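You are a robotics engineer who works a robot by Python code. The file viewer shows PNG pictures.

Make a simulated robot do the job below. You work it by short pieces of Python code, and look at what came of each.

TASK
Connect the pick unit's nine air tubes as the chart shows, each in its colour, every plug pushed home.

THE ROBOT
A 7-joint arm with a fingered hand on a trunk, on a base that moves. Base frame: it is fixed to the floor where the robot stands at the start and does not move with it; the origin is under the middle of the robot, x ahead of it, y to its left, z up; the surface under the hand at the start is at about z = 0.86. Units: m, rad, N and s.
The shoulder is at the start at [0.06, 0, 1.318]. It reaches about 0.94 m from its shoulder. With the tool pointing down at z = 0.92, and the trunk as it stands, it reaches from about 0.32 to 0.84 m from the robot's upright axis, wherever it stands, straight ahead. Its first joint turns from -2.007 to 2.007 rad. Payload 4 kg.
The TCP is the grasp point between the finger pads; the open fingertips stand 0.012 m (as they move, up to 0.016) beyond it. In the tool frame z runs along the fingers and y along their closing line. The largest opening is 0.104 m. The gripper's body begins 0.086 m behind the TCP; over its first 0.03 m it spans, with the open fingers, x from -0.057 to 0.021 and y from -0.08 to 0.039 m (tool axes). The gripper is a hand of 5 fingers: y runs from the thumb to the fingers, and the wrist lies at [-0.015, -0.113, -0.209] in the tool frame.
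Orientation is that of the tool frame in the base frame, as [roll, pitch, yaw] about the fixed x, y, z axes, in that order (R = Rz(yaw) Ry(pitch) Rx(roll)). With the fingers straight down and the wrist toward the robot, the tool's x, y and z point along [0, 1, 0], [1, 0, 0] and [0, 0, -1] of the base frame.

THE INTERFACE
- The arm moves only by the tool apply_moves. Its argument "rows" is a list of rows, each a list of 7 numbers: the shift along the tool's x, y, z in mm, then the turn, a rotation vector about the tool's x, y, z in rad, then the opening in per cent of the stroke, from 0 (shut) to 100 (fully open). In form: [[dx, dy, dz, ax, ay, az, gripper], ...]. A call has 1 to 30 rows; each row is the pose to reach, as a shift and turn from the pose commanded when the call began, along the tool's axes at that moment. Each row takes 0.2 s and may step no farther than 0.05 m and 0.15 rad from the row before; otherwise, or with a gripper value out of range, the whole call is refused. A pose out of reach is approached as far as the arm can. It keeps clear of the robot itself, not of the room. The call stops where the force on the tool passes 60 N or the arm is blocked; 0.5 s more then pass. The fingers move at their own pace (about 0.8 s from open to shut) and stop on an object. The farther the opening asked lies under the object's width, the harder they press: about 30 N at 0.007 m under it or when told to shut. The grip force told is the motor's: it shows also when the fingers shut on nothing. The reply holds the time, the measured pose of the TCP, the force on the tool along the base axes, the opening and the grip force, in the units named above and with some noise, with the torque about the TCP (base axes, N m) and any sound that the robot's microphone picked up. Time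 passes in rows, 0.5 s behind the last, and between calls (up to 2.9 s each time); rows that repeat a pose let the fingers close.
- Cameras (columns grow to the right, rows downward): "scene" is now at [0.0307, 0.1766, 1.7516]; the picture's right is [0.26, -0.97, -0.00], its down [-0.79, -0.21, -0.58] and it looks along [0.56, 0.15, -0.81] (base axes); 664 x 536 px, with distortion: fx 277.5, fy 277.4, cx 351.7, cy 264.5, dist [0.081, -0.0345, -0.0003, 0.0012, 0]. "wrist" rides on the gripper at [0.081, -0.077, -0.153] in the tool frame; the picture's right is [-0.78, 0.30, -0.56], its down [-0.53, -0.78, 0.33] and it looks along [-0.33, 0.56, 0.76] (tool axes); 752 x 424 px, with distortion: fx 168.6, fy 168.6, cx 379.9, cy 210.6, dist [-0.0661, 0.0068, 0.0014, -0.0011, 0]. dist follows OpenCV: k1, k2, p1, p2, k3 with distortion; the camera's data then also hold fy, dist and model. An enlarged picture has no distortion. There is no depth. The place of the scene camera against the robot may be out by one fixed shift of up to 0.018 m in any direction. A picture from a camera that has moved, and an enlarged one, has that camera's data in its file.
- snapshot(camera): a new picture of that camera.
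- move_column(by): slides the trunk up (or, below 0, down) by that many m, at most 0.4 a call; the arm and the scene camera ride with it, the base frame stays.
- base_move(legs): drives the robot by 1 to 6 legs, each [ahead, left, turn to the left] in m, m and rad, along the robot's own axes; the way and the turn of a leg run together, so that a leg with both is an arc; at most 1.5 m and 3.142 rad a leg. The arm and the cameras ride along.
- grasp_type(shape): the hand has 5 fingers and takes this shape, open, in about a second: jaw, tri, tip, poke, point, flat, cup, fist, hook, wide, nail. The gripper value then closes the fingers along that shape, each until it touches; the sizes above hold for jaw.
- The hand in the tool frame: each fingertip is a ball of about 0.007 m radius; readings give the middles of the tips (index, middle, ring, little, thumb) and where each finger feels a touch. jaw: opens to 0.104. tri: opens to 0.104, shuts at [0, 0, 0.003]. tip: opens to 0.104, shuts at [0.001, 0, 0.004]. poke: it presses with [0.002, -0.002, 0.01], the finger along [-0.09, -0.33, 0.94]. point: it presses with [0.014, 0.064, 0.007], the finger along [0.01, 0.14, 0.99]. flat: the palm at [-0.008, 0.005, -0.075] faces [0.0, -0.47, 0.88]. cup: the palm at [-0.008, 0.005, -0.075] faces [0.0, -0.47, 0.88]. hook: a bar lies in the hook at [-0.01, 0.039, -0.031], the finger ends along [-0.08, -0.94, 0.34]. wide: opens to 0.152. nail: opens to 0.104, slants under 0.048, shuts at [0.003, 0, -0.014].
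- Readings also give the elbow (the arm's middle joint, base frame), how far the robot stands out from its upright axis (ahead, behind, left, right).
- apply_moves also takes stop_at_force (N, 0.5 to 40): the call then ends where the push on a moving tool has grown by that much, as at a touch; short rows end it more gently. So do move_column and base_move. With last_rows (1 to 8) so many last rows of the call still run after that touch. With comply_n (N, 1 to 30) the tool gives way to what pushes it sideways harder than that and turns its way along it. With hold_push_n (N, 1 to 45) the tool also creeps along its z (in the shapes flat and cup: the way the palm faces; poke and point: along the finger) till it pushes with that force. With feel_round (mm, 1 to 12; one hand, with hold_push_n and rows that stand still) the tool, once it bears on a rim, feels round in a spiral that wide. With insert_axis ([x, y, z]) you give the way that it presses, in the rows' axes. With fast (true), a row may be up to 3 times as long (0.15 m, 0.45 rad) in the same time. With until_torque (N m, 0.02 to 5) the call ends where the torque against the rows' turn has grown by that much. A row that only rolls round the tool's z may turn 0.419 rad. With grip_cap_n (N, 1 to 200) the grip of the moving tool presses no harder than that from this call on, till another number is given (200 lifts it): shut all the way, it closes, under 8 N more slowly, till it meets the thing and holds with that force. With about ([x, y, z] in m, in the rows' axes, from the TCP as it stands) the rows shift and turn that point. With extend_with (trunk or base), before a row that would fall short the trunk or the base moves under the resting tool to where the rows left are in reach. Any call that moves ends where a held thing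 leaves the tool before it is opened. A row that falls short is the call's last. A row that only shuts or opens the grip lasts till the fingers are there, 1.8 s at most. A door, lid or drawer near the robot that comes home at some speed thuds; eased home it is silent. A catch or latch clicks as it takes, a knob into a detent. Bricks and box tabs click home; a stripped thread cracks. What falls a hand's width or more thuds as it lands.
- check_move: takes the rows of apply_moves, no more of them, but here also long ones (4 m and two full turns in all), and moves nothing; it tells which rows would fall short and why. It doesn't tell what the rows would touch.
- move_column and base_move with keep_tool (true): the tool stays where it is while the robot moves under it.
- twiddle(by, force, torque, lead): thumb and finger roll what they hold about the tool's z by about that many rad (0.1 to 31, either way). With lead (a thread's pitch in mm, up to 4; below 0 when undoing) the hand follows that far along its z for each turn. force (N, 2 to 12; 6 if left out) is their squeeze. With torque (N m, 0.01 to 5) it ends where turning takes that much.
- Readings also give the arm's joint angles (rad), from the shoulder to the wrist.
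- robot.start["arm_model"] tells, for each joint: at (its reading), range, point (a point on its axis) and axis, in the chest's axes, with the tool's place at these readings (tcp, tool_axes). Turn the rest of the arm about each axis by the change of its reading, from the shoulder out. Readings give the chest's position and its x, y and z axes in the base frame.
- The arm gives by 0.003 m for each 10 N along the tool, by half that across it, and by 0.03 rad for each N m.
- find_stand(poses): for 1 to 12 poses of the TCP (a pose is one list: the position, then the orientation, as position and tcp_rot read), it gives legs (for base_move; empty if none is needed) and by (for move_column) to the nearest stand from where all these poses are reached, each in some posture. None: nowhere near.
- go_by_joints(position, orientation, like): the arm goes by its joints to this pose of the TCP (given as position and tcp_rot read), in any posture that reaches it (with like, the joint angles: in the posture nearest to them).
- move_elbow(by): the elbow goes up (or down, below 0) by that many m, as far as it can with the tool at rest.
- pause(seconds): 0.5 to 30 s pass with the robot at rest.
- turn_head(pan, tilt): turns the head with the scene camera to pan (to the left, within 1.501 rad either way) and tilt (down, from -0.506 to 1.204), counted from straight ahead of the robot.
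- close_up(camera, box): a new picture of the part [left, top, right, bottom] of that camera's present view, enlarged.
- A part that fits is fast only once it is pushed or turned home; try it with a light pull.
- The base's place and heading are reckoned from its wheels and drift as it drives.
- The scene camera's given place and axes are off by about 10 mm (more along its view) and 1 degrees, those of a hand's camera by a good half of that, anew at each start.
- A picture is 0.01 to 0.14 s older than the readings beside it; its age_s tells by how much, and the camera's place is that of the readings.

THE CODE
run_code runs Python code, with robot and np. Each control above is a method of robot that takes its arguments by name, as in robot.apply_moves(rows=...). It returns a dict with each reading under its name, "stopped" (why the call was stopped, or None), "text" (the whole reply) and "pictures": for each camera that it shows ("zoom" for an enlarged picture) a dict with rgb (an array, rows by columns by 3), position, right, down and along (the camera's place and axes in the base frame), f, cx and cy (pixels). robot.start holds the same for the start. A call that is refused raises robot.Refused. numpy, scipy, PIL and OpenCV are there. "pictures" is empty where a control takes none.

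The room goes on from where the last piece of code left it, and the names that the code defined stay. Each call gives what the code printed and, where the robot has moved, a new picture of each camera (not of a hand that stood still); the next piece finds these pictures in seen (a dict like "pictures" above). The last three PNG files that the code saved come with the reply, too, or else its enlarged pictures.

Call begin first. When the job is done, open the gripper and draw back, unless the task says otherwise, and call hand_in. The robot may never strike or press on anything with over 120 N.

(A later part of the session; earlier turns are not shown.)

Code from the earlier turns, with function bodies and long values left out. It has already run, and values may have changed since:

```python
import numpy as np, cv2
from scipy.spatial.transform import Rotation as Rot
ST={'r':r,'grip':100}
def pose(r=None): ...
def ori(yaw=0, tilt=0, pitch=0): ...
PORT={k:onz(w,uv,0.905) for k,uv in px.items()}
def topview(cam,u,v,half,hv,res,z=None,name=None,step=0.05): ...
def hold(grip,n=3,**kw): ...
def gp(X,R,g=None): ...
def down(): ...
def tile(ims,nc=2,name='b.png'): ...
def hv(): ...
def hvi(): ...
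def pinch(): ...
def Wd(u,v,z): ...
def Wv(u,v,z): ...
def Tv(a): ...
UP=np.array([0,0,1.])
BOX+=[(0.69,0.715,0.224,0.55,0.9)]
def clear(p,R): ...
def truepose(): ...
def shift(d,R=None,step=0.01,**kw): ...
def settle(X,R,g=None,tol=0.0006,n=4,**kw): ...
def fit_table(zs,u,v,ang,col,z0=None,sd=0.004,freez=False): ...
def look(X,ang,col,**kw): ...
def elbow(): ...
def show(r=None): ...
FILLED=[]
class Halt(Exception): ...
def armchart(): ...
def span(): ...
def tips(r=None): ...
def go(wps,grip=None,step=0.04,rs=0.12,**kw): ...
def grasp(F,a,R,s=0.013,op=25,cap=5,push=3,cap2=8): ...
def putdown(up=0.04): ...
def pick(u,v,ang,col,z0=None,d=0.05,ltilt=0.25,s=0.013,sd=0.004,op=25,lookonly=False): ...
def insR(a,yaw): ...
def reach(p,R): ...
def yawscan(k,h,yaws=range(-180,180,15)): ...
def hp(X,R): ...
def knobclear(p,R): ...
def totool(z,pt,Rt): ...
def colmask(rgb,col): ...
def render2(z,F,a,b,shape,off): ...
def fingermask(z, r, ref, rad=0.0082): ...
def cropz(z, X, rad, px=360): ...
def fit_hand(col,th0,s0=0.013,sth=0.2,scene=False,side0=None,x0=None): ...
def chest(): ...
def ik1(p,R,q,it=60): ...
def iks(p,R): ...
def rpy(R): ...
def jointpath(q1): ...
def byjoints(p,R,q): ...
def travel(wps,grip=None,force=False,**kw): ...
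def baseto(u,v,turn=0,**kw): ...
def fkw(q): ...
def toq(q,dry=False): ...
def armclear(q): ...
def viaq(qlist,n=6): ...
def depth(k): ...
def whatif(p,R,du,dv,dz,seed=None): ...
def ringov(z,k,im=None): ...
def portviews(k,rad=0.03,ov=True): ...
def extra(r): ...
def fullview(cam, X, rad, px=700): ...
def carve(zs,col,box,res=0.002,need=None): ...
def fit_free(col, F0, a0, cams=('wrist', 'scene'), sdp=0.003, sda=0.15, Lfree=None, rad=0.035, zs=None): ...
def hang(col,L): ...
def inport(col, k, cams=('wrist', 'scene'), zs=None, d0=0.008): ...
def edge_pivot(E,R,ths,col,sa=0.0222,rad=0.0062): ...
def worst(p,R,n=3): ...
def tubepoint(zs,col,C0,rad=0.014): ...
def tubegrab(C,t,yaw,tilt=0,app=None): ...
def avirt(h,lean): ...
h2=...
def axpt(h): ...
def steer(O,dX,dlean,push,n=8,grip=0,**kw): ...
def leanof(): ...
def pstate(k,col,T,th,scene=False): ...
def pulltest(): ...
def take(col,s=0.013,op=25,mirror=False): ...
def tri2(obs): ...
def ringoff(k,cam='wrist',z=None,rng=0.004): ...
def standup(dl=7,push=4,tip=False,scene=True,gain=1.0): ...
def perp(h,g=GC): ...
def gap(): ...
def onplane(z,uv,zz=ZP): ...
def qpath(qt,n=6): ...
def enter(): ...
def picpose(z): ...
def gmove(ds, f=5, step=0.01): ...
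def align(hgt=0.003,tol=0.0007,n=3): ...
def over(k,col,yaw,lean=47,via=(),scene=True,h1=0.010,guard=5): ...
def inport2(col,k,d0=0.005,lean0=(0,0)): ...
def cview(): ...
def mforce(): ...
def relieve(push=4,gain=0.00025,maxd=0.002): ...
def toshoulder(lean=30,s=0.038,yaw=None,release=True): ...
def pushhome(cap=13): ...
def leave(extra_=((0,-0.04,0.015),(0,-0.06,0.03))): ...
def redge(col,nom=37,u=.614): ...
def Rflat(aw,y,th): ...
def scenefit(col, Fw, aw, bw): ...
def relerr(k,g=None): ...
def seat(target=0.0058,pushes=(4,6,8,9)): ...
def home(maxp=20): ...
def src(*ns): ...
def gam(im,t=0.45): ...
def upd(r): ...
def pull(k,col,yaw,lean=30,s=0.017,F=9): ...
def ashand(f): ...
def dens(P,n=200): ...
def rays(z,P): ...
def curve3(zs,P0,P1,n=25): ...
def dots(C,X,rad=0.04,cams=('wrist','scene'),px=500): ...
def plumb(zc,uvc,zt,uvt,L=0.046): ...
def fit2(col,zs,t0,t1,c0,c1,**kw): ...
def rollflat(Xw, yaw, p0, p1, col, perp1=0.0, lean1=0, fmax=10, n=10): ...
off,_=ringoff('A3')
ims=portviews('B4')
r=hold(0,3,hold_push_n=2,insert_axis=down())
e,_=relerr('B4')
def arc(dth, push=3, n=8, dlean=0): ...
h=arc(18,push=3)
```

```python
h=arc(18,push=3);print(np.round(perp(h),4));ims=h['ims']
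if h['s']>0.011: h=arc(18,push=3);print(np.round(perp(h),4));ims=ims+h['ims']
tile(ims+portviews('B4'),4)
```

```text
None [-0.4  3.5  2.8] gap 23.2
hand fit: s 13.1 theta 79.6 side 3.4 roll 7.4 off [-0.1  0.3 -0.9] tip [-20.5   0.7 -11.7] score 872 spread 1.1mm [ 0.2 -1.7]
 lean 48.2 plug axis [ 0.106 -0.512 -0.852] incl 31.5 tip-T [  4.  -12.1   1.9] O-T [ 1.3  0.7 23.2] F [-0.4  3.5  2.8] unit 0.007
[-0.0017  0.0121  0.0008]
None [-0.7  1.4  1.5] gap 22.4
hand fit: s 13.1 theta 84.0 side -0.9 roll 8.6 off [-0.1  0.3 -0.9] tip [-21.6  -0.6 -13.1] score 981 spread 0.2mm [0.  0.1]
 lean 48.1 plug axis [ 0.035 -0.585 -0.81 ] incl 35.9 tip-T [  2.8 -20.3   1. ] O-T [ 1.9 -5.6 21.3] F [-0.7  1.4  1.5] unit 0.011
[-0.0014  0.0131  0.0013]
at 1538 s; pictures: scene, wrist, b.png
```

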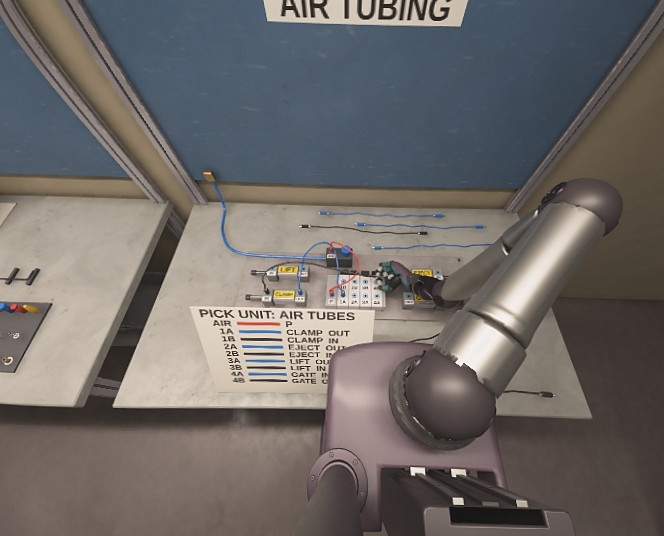

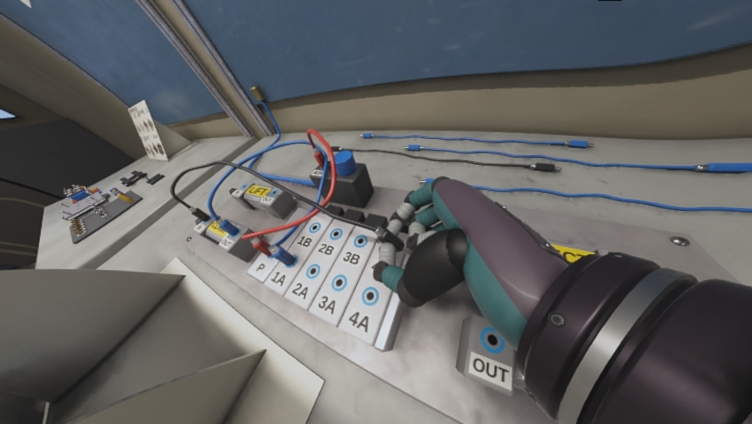

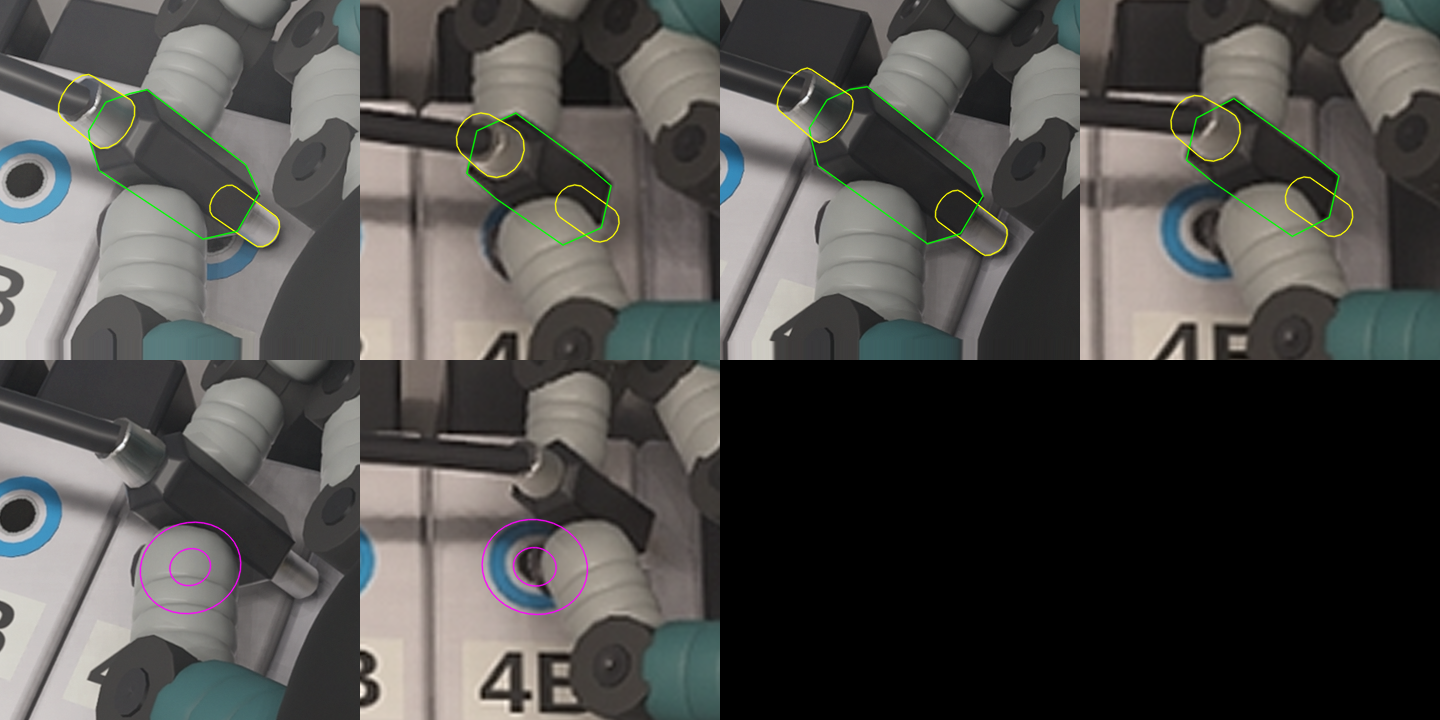

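```python
gmove([(0,0,0.012)],f=4);print(Tv(mforce()))
R=ori(0,0,np.radians(3))
travel([gp(Wd(.612,.04,.948),ori(0,np.radians(20))),gp(Wd(.614,.025,.945),R)],step=0.006,stop_at_force=3);print(Tv(mforce()))
travel([gp(Wd(.614,.010,.940),R)],step=0.004,stop_at_force=3);r=hold(0,3);print(Tv(mforce()));show()
h=fit_hand('black',h['th'],s0=h['s']);ST['h']=h;print(np.round(perp(h),4));tile([h['im'],hvi()])
```

```text
[-0.0171 -0.223   0.4   ]
[-0.0175  0.9432  0.7   ]
[-0.2231  0.5419  0.08  ]
G [0.6133 0.0103 0.9402] F [0.4, -0.6, -0.3] elbow [0.538 0.003 1.488] arm-chart 0.049 q [-0.016, 1.009, -0.033, 2.217, -0.03, -0.679, 0.044] 
hand fit: s 14.4 theta 82.0 side 0.2 roll 60.0 off [0.  1.1 0.1] tip [-22.7   0.4 -10.8] score 385 spread 0.3mm 
[-0.0002  0.0145  0.0018]
at 1546 s; pictures: scene, wrist, b.png
```

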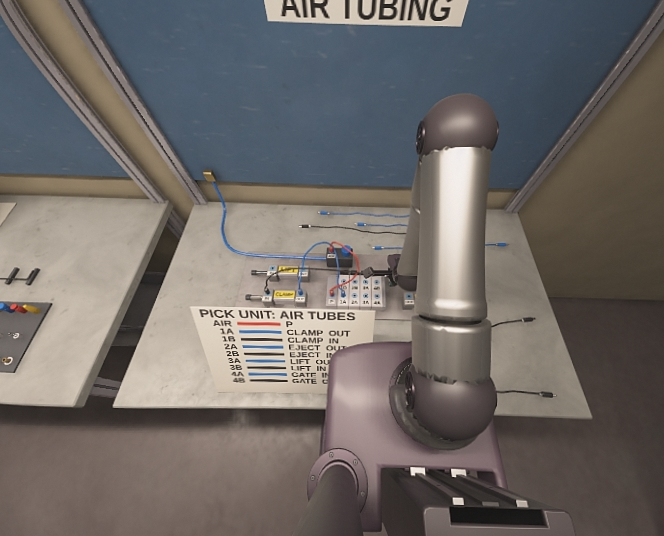

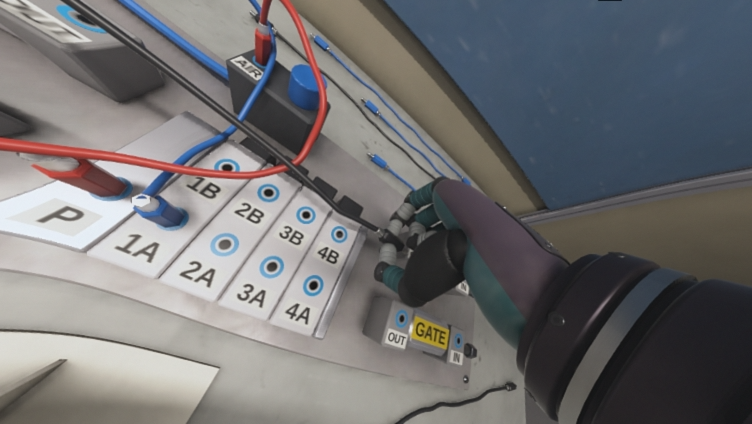

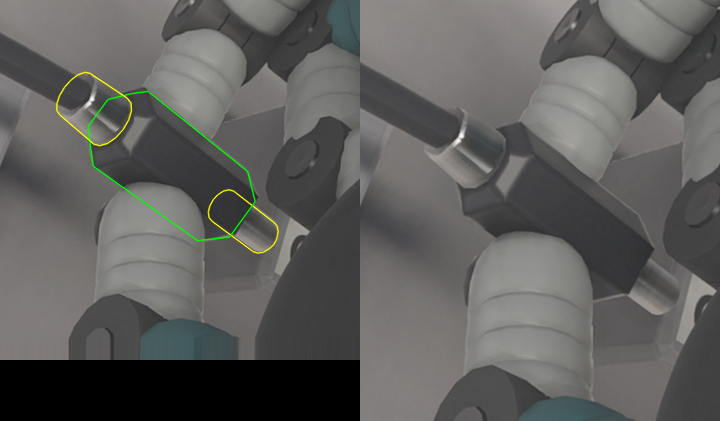

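```python
off,scr=ringoff('B4')
E=Wd(.614,.0265,.9145)+off
ims=edge_pivot(E,ori(0,0,np.radians(3)),[46],'black',sa=.0298,rad=.004);show()
shift(Wv(0,-0.003,0.002),step=0.003);shift(Wv(0,0.0,0.04),step=0.012);tips()
h=fit_hand('black',ST['h']['th'],s0=ST['h']['s']);ST['h']=h;print(np.round(perp(h),4))
tile(ims+[h['im'],hvi()],3)
```

```text
ring B4 wrist off mm -0.4 -1.3 score 90.5
w 0.007 gf 12.1 F [-0.5, 0.3, 1.9] i [3.4, 10.1, -13.8] t [2.7, -12.0, -15.6] touch [2.5, 5.2, -14.6] [2.9, -6.4, -15.5] 
edge in tool [14.1  1.8 -8.2] aim [13.9  0.  -7.8]
hand fit: s 13.6 theta 71.0 side 1.1 roll 5.4 off [-0.3  0.5 -0.9] tip [-21.5   0.   -7.3] score 359 spread 0.2mm 
G [0.6124 0.0091 0.9081] F [-0.5, 0.3, 1.9] elbow [ 0.558 -0.     1.452] arm-chart 0.047 q [-0.005, 1.126, -0.028, 2.162, -0.044, -0.747, 0.042] 
w 0.0061 gf 12.0 F [-1.2, 0.1, 0.3] i [4.4, 9.3, -14.6] t [1.6, -9.3, -16.0] touch [2.9, 5.2, -15.1] [2.7, -7.7, -16.2] 
hand fit: s 15.4 theta 71.7 side 1.3 roll 7.4 off [ 0.2 -0.   0.6] tip [-22.8   0.6  -6.1] score 323 spread 1.1mm 
[-0.0005  0.0156  0.0015]
at 1556 s; pictures: scene, wrist, b.png
```

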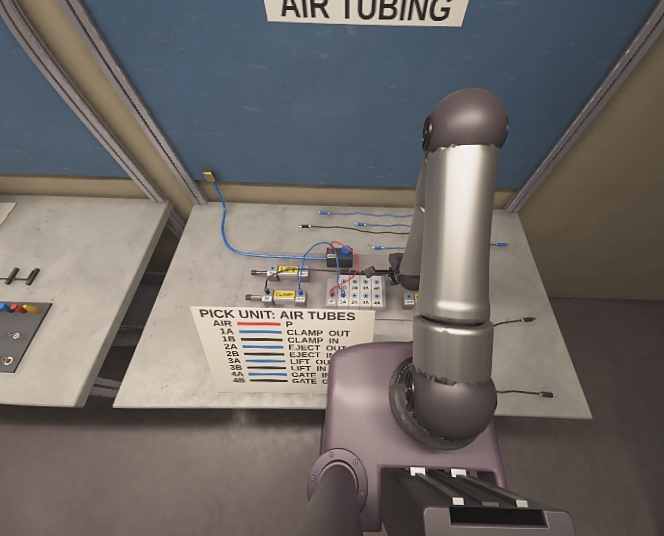

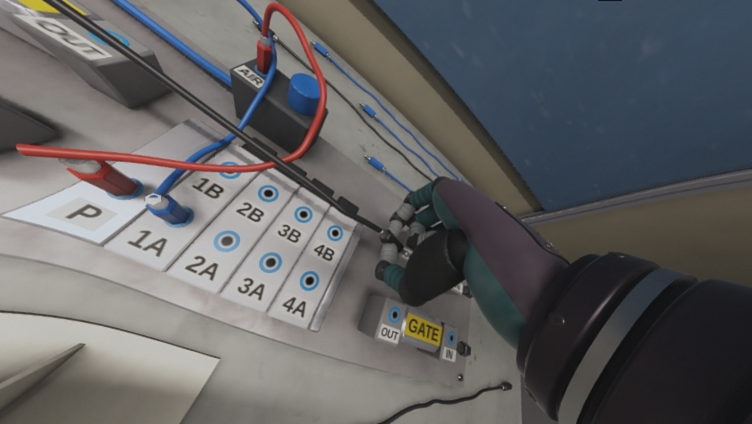

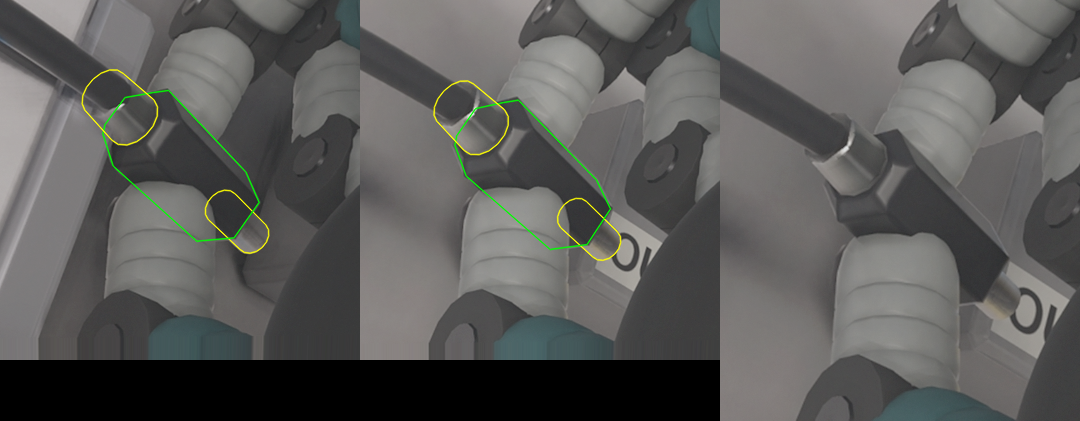

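```python
E=Wd(.614,.0265,.9068)+off
ims=edge_pivot(E,ori(0,0,np.radians(3)),[47],'black',sa=.0305,rad=.004);show()
shift(Wv(0,-0.002,0.002),step=0.003);shift(Wv(0,0.0,0.05),step=0.012);tips()
h=fit_hand('black',ST['h']['th'],s0=ST['h']['s']);ST['h']=h;print(np.round(perp(h),4))
tile(ims+[h['im'],hvi()],3)
```

```text
w 0.0056 gf 11.6 F [-1.0, 2.0, 1.8] i [4.4, 9.3, -14.6] t [3.0, -10.0, -16.1] touch [3.3, 5.9, -14.1] [2.5, -6.5, -14.9] 
edge in tool [13.8 -1.  -5.8] aim [13.8  0.  -7.4]
hand fit: s 25.1 theta 121.9 side 2.0 roll -0.6 off [ 1.3  0.8 -2. ] tip [-26.4   1.7 -37. ] score 240 spread 0.9mm 
G [0.6158 0.0119 0.9023] F [-1.0, 2.0, 1.8] elbow [0.561 0.001 1.447] arm-chart 0.049 q [-0.009, 1.143, -0.028, 2.143, -0.037, -0.74, 0.038] 
w 0.0053 gf 12.1 F [0.3, 0.3, -1.1] i [4.9, 9.0, -12.6] t [3.0, -10.0, -16.1] touch [3.6, 6.0, -13.7] [3.8, -7.3, -15.1] 
hand fit: s 27.3 theta 137.7 side 6.3 roll 28.0 off [-1.   0.1  0.9] tip [-23.3   3.9 -42.3] score 105 spread 0.4mm 
[0.0009 0.0271 0.0011]
at 1567 s; pictures: scene, wrist, b.png
```

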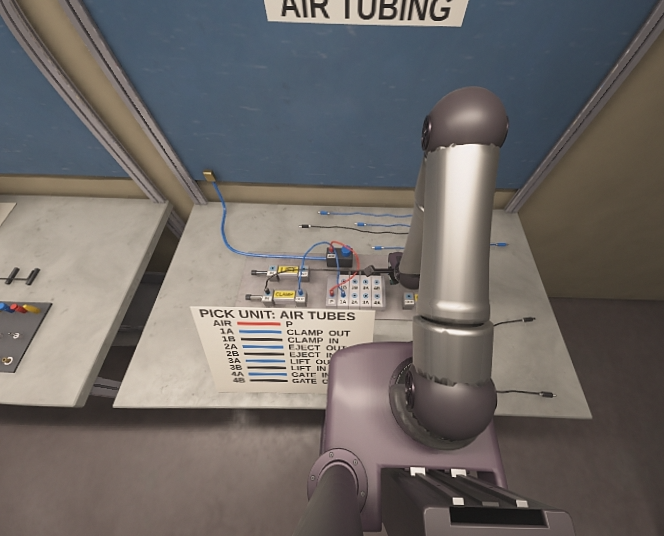

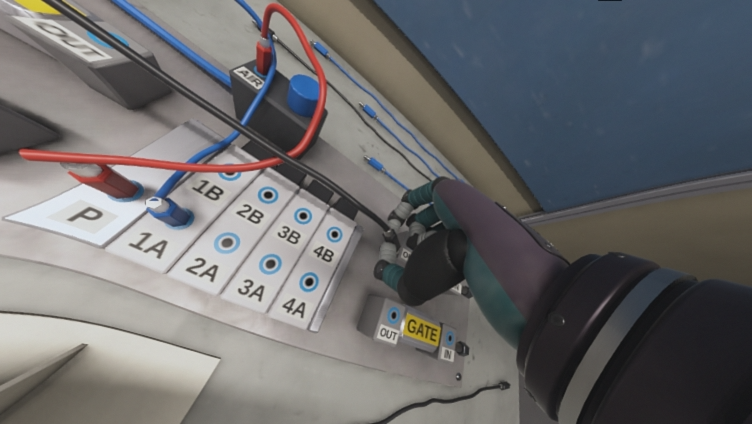

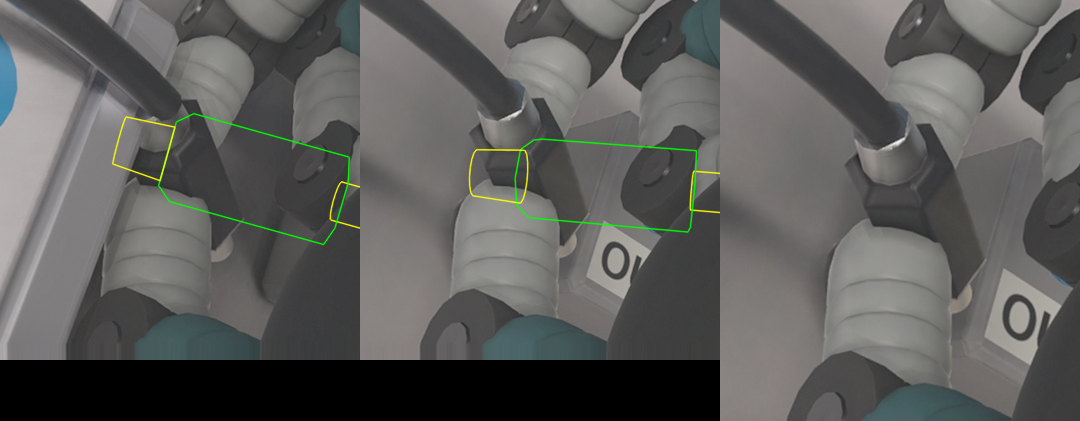

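```python
travel([gp(Wd(.605,.05,.975),ori(np.radians(15),np.radians(25))),gp(Wd(.60,.075,.965),ori(np.radians(25),np.radians(45)))],step=0.008,stop_at_force=3);tips();show()
def hguess(th,s,pp=0,side=0):
    th=np.radians(th);sd=np.radians(side);a=np.array([-np.sin(th)*np.cos(sd),np.sin(sd),np.cos(th)*np.cos(sd)]);n=np.array([np.cos(th),0,np.sin(th)])
    F=pinch()+s*a+pp*n;return dict(F=F,a=a,th=th,s=s,tip=F+0.012*a)
ST['h']=hguess(55,0.018)
h=refit('black',sdp=0.0015,sda=0.1);ims=h['ims']
h2=fit_hand('black',np.radians(55),s0=0.018,sth=0.1,scene=True);print(np.round(perp(h2),4));tile(ims+h2['ims'],4)
```

```text
w 0.0062 gf 11.8 F [0.0, 0.1, 0.5] i [4.3, 9.5, -14.2] t [3.8, -10.7, -15.5] touch [3.6, 4.6, -13.7] [3.0, -7.3, -15.5] 
G [0.6005 0.0746 0.966 ] F [0.0, 0.1, 0.5] elbow [ 0.499 -0.211  1.42 ] arm-chart 0.162 q [0.682, 1.229, 0.367, 1.934, -1.82, -0.639, 1.133] 
Traceback (most recent call last):
  File "code267", line 6, in <module>
    h=refit('black',sdp=0.0015,sda=0.1);ims=h['ims']
      ^^^^^
NameError: name 'refit' is not defined
at 1572 s; pictures: scene, wrist
```

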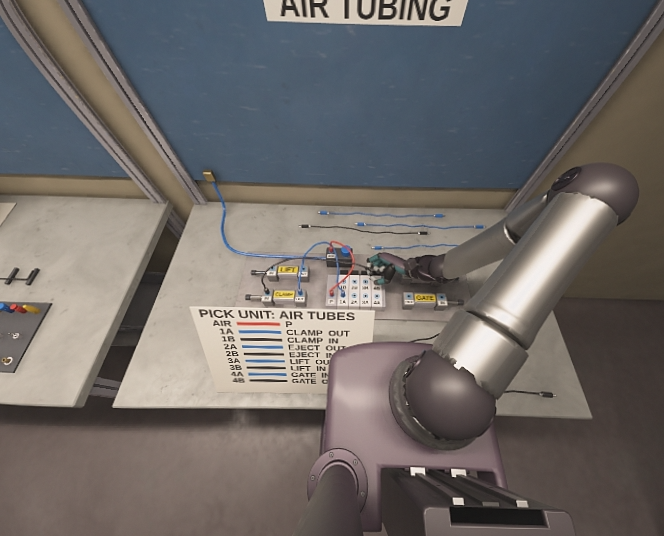

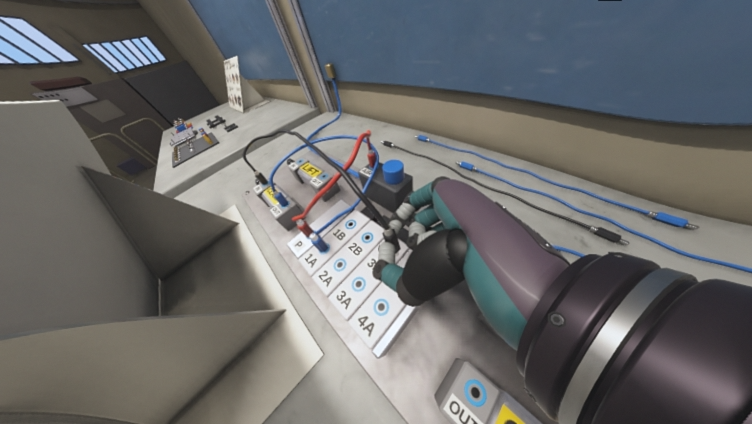

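```python
def refit(col,sdp=0.002,sda=0.2,**kw):
    pt,Rt=truepose();h=ST['h'];f=fit_free(col,pt+Rt@h['F'],Rt@h['a'],sdp=sdp,sda=sda,**kw);h=ashand(f);ST['h']=h
    print(' theta %.0f side %.0f'%(np.degrees(h['th']),np.degrees(np.arcsin(h['a'][1]))),'perp,s,y',(np.array(perp(h))*1000).round(1));return h
h=refit('black',sdp=0.0015,sda=0.1);ims=h['ims']
h2=fit_hand('black',np.radians(55),s0=0.018,sth=0.1,scene=True);print(np.round(perp(h2),4));tile(ims+h2['ims'],4)
```

```text
free fit: tip [0.5986 0.0683 0.9428] axis [-0.02 -0.17 -0.99] Lfree 14.8 score 341 spread 0.9
 theta 53 side -5 perp,s,y [-2.8 11.1  0.2]
hand fit: s 13.2 theta 53.5 side -4.7 roll 2.1 off [-1.3  0.1 -1.7] tip [-17.4  -2.6  -1.7] score 685 spread 0.2mm [-0.2  1. ]
[-0.0023  0.0123  0.0009]
at 1572 s; pictures: b.png
```

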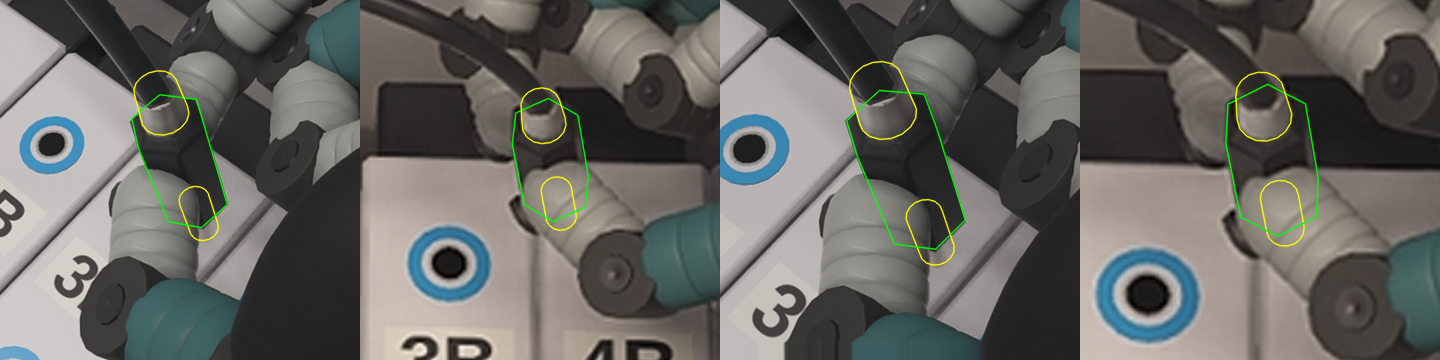

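```python
ST['h']=h=h2
for yaw in (15,22,30,36):
    for lean in (40,46,52):
        R=insR(avirt(h,np.radians(lean)),np.radians(yaw));P=hp(PORT['B1']+[0,0,-0.006],R)
        c=clear(*P);print(yaw,lean,c['unit'],c['plugs'],c['chart'],worst(*P,2))
print(BOX)
```

```text
15 40 0.007 -0.005 0.05 [(0, 1, 0.0074), (0, 6, 0.0081)]
15 46 0.005 -0.002 0.056 [(0, 16, 0.0047), (0, 13, 0.007)]
15 52 -0.001 0.001 0.063 [(0, 16, -0.0008), (1, 15, 0.0018)]
22 40 0.007 0.0 0.056 [(0, 1, 0.0074), (0, 6, 0.0081)]
22 46 0.005 0.003 0.064 [(0, 16, 0.0047), (0, 13, 0.007)]
22 52 -0.001 0.006 0.073 [(0, 16, -0.0008), (1, 15, 0.0018)]
30 40 0.007 0.006 0.065 [(0, 1, 0.0074), (0, 6, 0.0081)]
30 46 0.005 0.009 0.075 [(0, 16, 0.0047), (0, 13, 0.0078)]
30 52 -0.001 0.012 0.087 [(0, 16, -0.0006), (1, 15, 0.0032)]
36 40 0.007 0.01 0.072 [(0, 1, 0.0074), (0, 6, 0.0081)]
36 46 0.006 0.013 0.084 [(0, 16, 0.0056), (2, 15, 0.0072)]
36 52 0.001 0.016 0.098 [(0, 16, 0.0015), (0, 14, 0.0045)]
[(0.516, 0.626, 0.026, 0.216, 0.9155), (0.626, 0.646, 0.04, 0.176, 0.908), (0.669, 0.72, 0.134, 0.226, 0.9353), (0.685, 0.717, 0.141, 0.173, 0.957), (0.485, 0.735, -0.265, 0.515, 0.87), (0.524, 0.5675, -0.168, -0.033, 0.9145), (0.524, 0.5675, 0.283, 0.418, 0.9145), (0.536, 0.556, -0.226, -0.168, 0.902), (0.536, 0.556, 0.418, 0.476, 0.902), (0.614, 0.6575, -0.168, -0.033, 0.9145), (0.614, 0.6575, 0.283, 0.418, 0.9145), (0.626, 0.646, -0.226, -0.168, 0.902), (0.626, 0.646, 0.418, 0.476, 0.902), (0.69, 0.715, 0.224, 0.55, 0.9)]
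at 1572 s; pictures: none, as the robot has not moved
```

```python
over('B1','black',33,lean=46,via=[(Wd(.601,.10,.930),None),(Wd(.601,.14,.926),None)],h1=0.009,guard=3.5)
```

```text
hand fit: s 13.6 theta 51.5 side -0.0 roll 6.7 off [-1.4  0.3 -1.8] tip [-18.   -0.6  -0.9] score 716 spread 0.7mm [0.4 0.1]
ring B1 wrist off mm 0.7 -2.1 score 39.9
hand fit: s 13.2 theta 52.0 side 1.7 roll 7.8 off [-1.4 -0.3 -1.8] tip [-18.   -0.2  -1.5] score 687 spread 1.0mm [0.1 1.6]
ring B1 wrist off mm -0.8 -2.0 score 23.0
ring B1 scene off mm 0.3 -0.5 score 26.9
  scene [ 1.7 -3.4  4.9] 175  wrist [ 1.  -2.3  5. ]
tip-ring [ 0.8 -3.   6.2]
G [0.5998 0.1619 0.9436] F [-0.3, -0.3, 0.0] elbow [ 0.538 -0.17   1.384] arm-chart 0.124 q [0.517, 1.339, 0.459, 1.861, -1.796, -0.536, 1.127] 
{'chart': 0.089, 'wall': 0.292, 'table': 0.063, 'unit': 0.01, 'plugs': 0.015}
at 1579 s; pictures: scene, wrist, b.png
```

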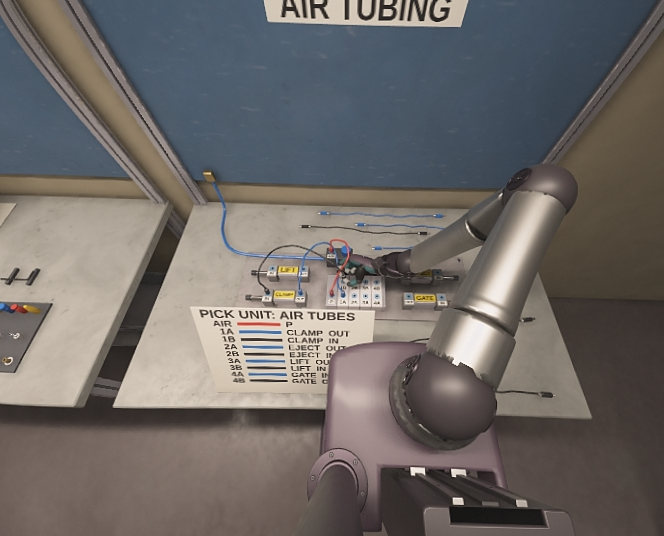

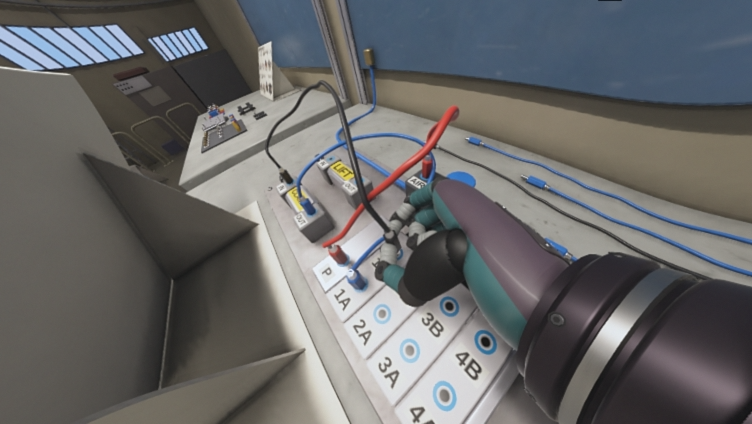

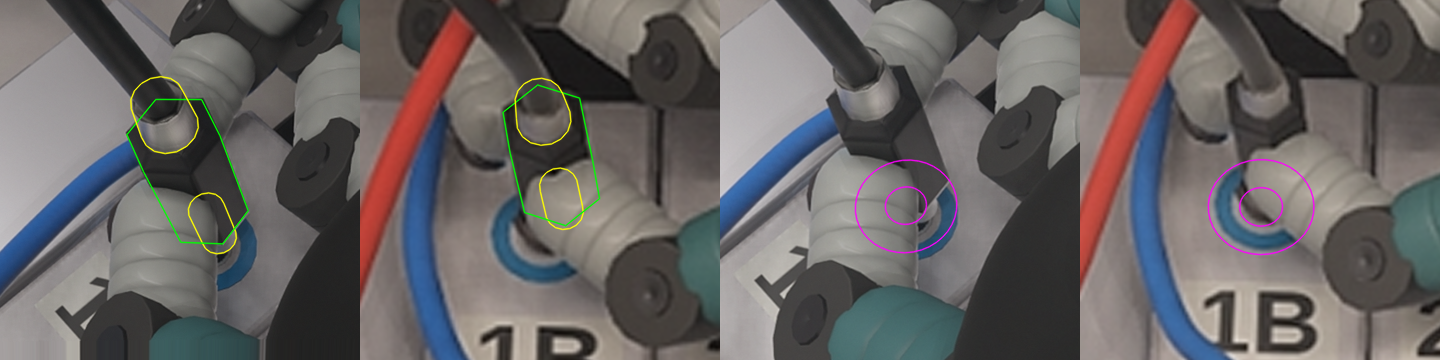

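```python
e=enter();h=pstate('B1','black',ST['T'],h['th'],scene=True);tile(h['ims']+portviews('B1'),4)
```

```text
ring B1 wrist off mm -0.8 -2.0 score 23.0
ring B1 scene off mm 0.3 -0.5 score 26.9
  scene [ 1.6 -3.4  4.9] 176  wrist [ 1.  -2.3  5. ]
tip-ring [ 0.8 -3.   6.1]
ring B1 wrist off mm 1.3 -1.4 score 31.1
ring B1 scene off mm 0.6 -0.9 score 10.2
tip-ring [0.9 1.  3.1]
ring B1 wrist off mm 1.2 -0.4 score 33.5
ring B1 scene off mm -0.9 1.4 score 6.3
tip-ring [-1.2  0.5  3.2]
ring B1 wrist off mm 1.0 -2.2 score 31.2
ring B1 scene off mm 0.1 1.5 score 9.9
tip-ring [-0.   0.   2.4]

ring B1 wrist off mm 0.6 -2.4 score 29.1
ring B1 scene off mm 0.8 1.4 score 2.1
tip-ring [ 1.   0.5 -3.7] by arm -3.7 [0.7 0.8 1.6]
hand fit: s 13.2 theta 51.5 side 0.6 roll 5.8 off [-1.4  0.2 -1.8] tip [-17.4  -0.3  -1.1] score 694 spread 0.4mm [0.5 0. ]
 lean 45.9 plug axis [ 0.058 -0.079 -0.995] incl 5.6 tip-T [ 0.5  0.9 -3.6] O-T [-0.9  2.9 21.5] F [0.7 0.8 1.6] unit 0.008
at 1584 s; pictures: scene, wrist, b.png
```

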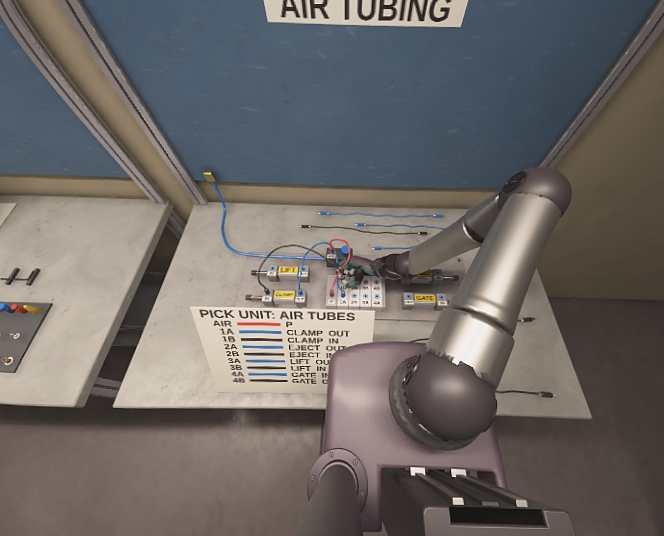

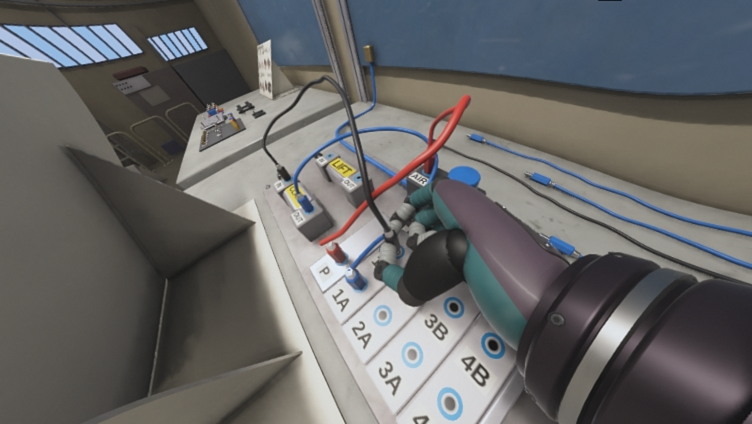

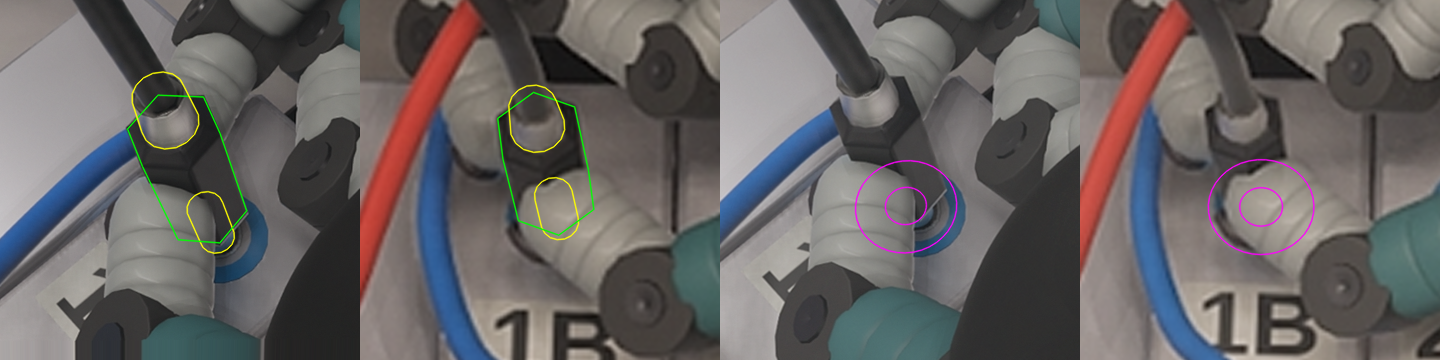

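```python
h=standup(dl=-2,push=4,tip=True,gain=0.9)
h=seat(target=0.008,pushes=(5,7,9,10));tile(h['ims']+portviews('B1',ov=False),4);tips()
```

```text
steer [ 1.3 -1.8  0. ]
None []
hand fit: s 13.2 theta 50.1 side 0.4 roll 4.3 off [-1.5  0.3 -1.8] tip [-17.1  -0.3  -0.6] score 699 spread 0.4mm [-0.5  0.1]
 lean 47.6 plug axis [ 0.028 -0.034 -0.999] incl 2.5 tip-T [ 0.4  1.8 -4. ] O-T [-0.3  2.7 21.2] F [0.2 1.9 3.8] unit 0.005
5 tip-T [ 0.4  1.7 -4.2] F [-0.2  1.2  4.3] gap 20.7 gf 12.5
7 tip-T [-0.3  1.3 -5.4] F [-0.1  1.6  3.9] gap 20.7 gf 12.2
9 tip-T [-0.3  2.2 -7.5] F [-0.1  1.7  5.2] gap 20.7 gf 12.4
10 tip-T [ 0.9  3.5 -8.3] F [-0.6  1.6  7.4] gap 20.7 gf 12.3
hand fit: s 11.8 theta 51.0 side -0.1 roll 3.0 off [-1.4  0.  -1.8] tip [-16.3  -0.7  -2.1] score 669 spread 0.6mm [-1.  -0.3]
 lean 47.8 plug axis [ 0.029 -0.049 -0.998] incl 3.2 tip-T [ 0.8  2.8 -6.8] O-T [ 0.1  4.  17. ] F [-0.8  1.9  7.5] unit 0.002
[-0.003   0.0111  0.0008]
w 0.0067 gf 12.3 F [-1.7, 1.2, 7.5] i [4.3, 9.5, -14.2] t [3.0, -11.0, -16.4] touch [2.9, 4.5, -14.9] [3.7, -7.6, -15.7]
at 1589 s; pictures: scene, wrist, b.png
```

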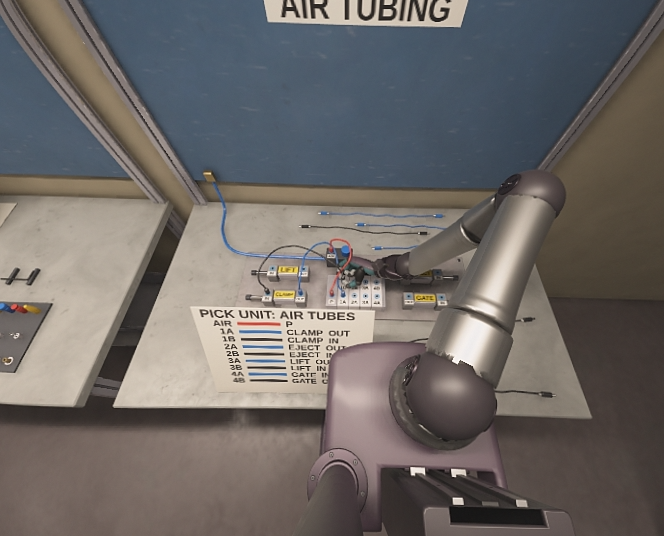

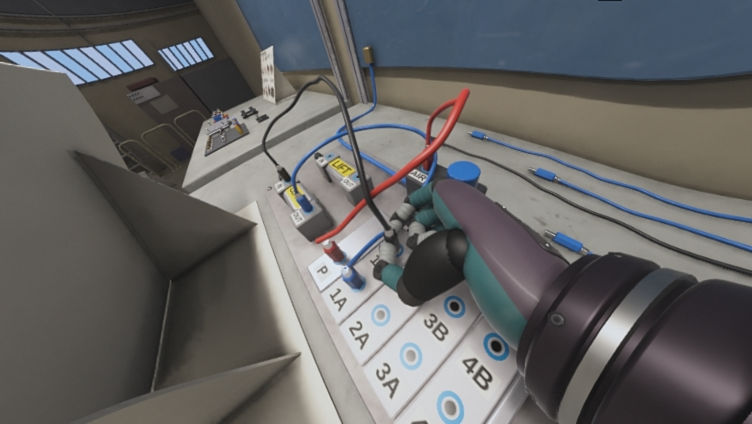

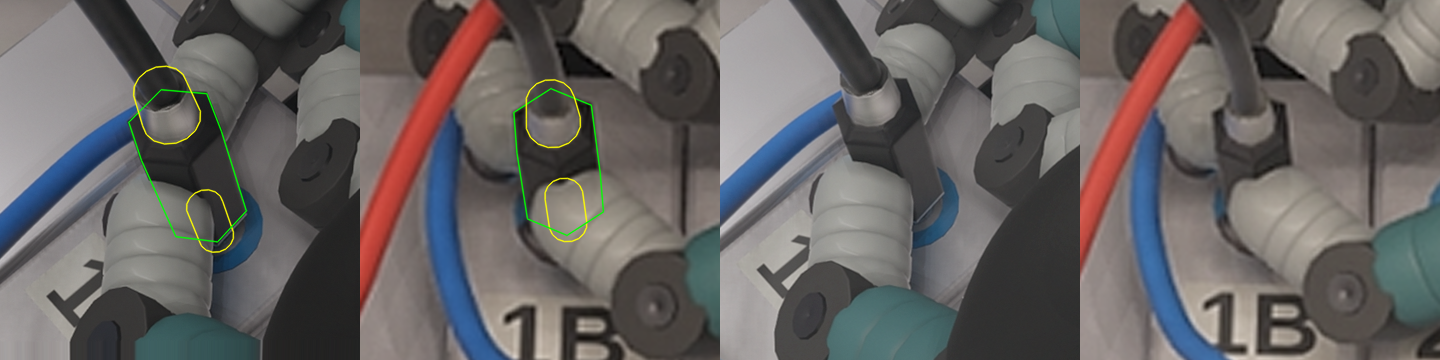

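```python
f=toshoulder(lean=32);show()
```

```text
B1 depth 6.4 mm, top leans u -2.9 v 0.8 deg, roll -8, off [ 0.4 -0.5] score 850
{'chart': 0.068, 'wall': 0.294, 'table': 0.093, 'unit': 0.023, 'plugs': 0.019}
B1 depth 8.5 mm, top leans u -2.2 v 0.8 deg, roll -7, off [ 0.8 -0.6] score 514
perp,s,y [-0.0004  0.0406  0.0011]
B1 depth 5.9 mm, top leans u -2.3 v 0.5 deg, roll -9, off [-0.2 -0.3] score 519
perp,s,y [-0.0004  0.0348 -0.0018]
G [0.6011 0.1626 0.957 ] F [0.9, -0.7, 0.0] elbow [ 0.525 -0.179  1.411] arm-chart 0.092 q [0.56, 1.26, 0.592, 1.995, -1.319, -0.272, 0.562]
at 1596 s; pictures: scene, wrist, b.png
```

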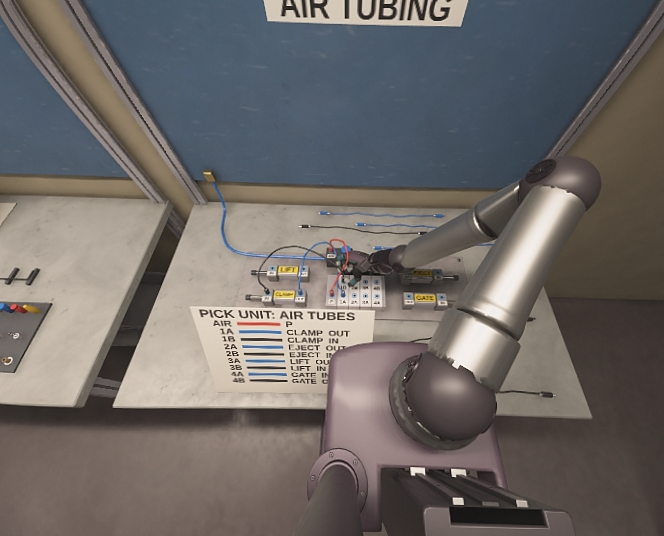

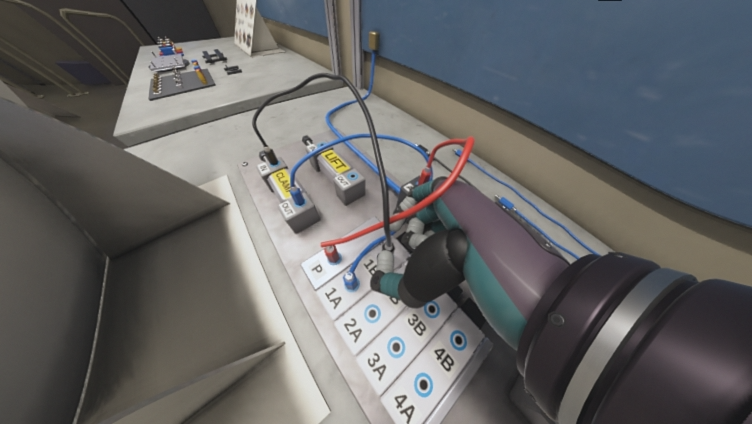

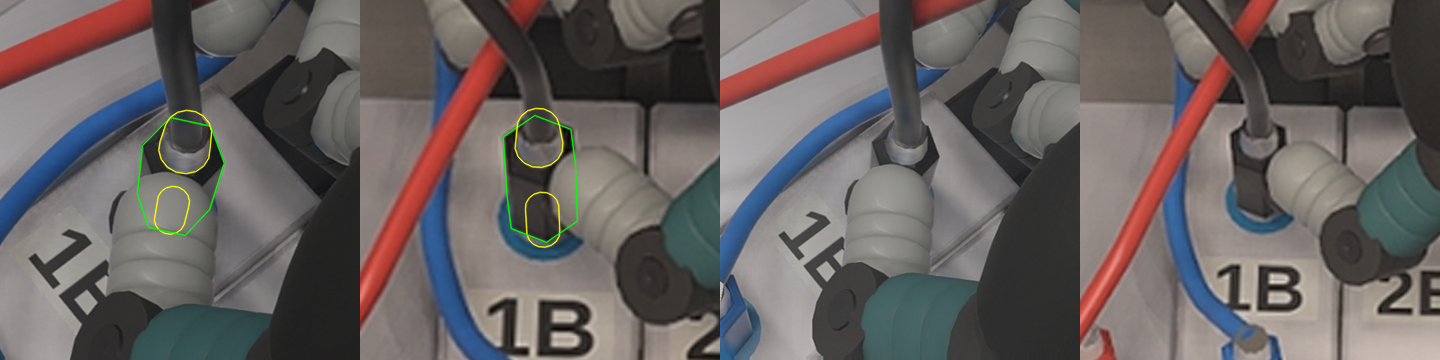

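```python
shift(np.array([0,0,0.002]),step=0.002);ok=pushhome();print(ok);show()
```

```text
w 0.0 gf 13.1 F [-0.2, 0.9, 0.5] i [3.3, 5.2, -12.6] t [2.8, -10.4, -15.0] touch None None 
gap 15.79145338466349
4 None [] gap 15.8 [ 1.   0.5 41.1] [-1.  -0.5  4.3]
8 None [] gap 15.8 [ 0.7  0.5 40.7] [0.  0.  5.6]
12 None [] gap 15.4 [ 1.3  1.7 38.4] [-0.5  0.1  9.8]
15 None [] gap 15.4 [ 1.7  0.7 38.1] [-0.5 -0.1 12.3]
  !! 1603.9 heard: snap
18 None ['heard: snap'] gap 15.4 [ 1.6 -0.2 35. ] [ 0.8 -1.8  8.8]
w 0.0005 gf 12.5 F [1.6, -1.1, 8.8] i [3.5, 5.4, -14.5] t [3.2, -9.9, -15.8] touch None None 
True
G [0.604  0.1619 0.9495] F [1.6, -1.1, 8.8] elbow [ 0.527 -0.18   1.403] arm-chart 0.095 q [0.553, 1.281, 0.581, 1.977, -1.319, -0.284, 0.548]
at 1604 s; pictures: scene, wrist, b.png
```

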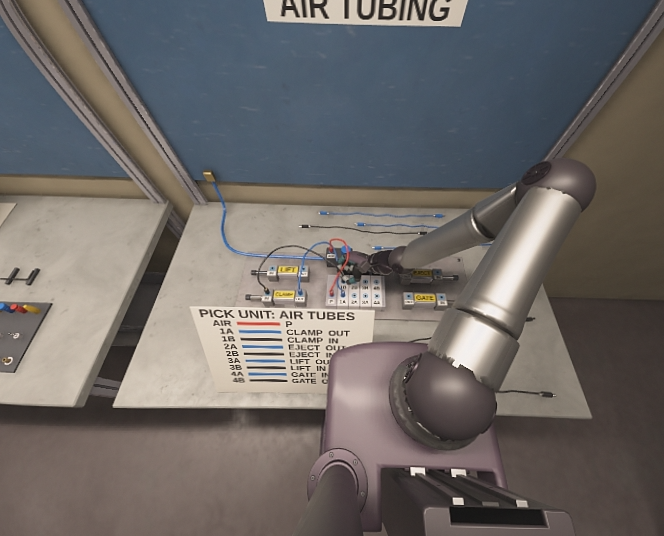

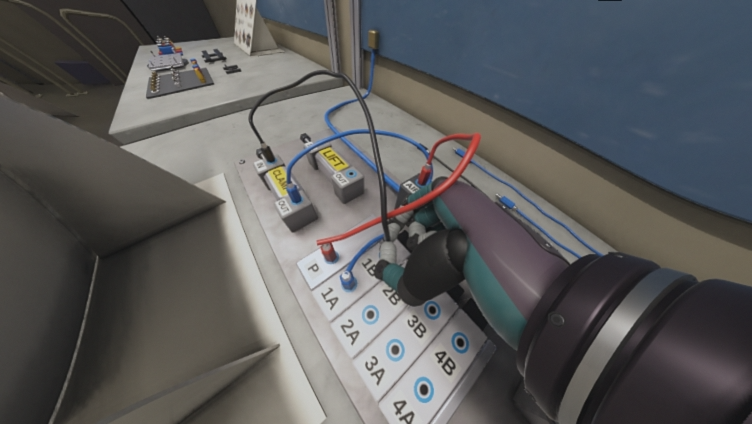

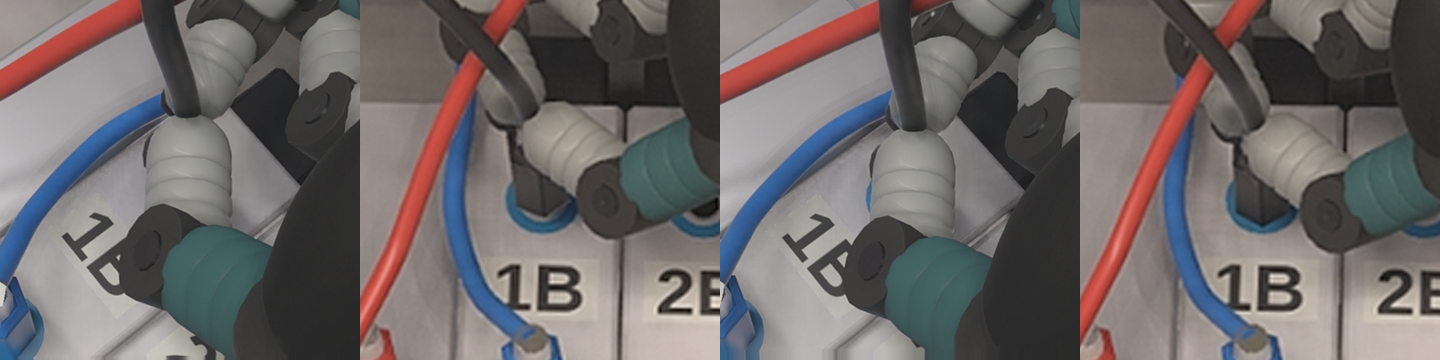

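```python
leave(extra_=((0,-0.04,0.004),(0,-0.05,0.02),(0,-0.03,0.08)))
print(FILLED)
travel([gp(Wd(.55,-.22,1.12),ori(np.radians(20),np.radians(30)))],step=0.03,stop_at_force=5);show()
im,back=topview('scene',.68,.05,.30,.52,0.0008)
```

```text
G [0.6143 0.0216 1.0578] F [-0.3, -0.5, -0.3] elbow [ 0.451 -0.157  1.538] arm-chart 0.214 q [0.637, 0.838, 0.297, 2.0, -2.058, -0.7, 1.34] 
['AIR', 'P', 'CO', 'A1', 'CI', 'B1']
G [ 0.5518 -0.2178  1.1202] F [0.0, -0.7, -0.4] elbow [ 0.369 -0.197  1.566] arm-chart 0.219 q [0.993, 0.723, 0.017, 1.801, -2.307, -1.129, 1.421]
at 1629 s; pictures: scene, wrist, scene_top.png
```

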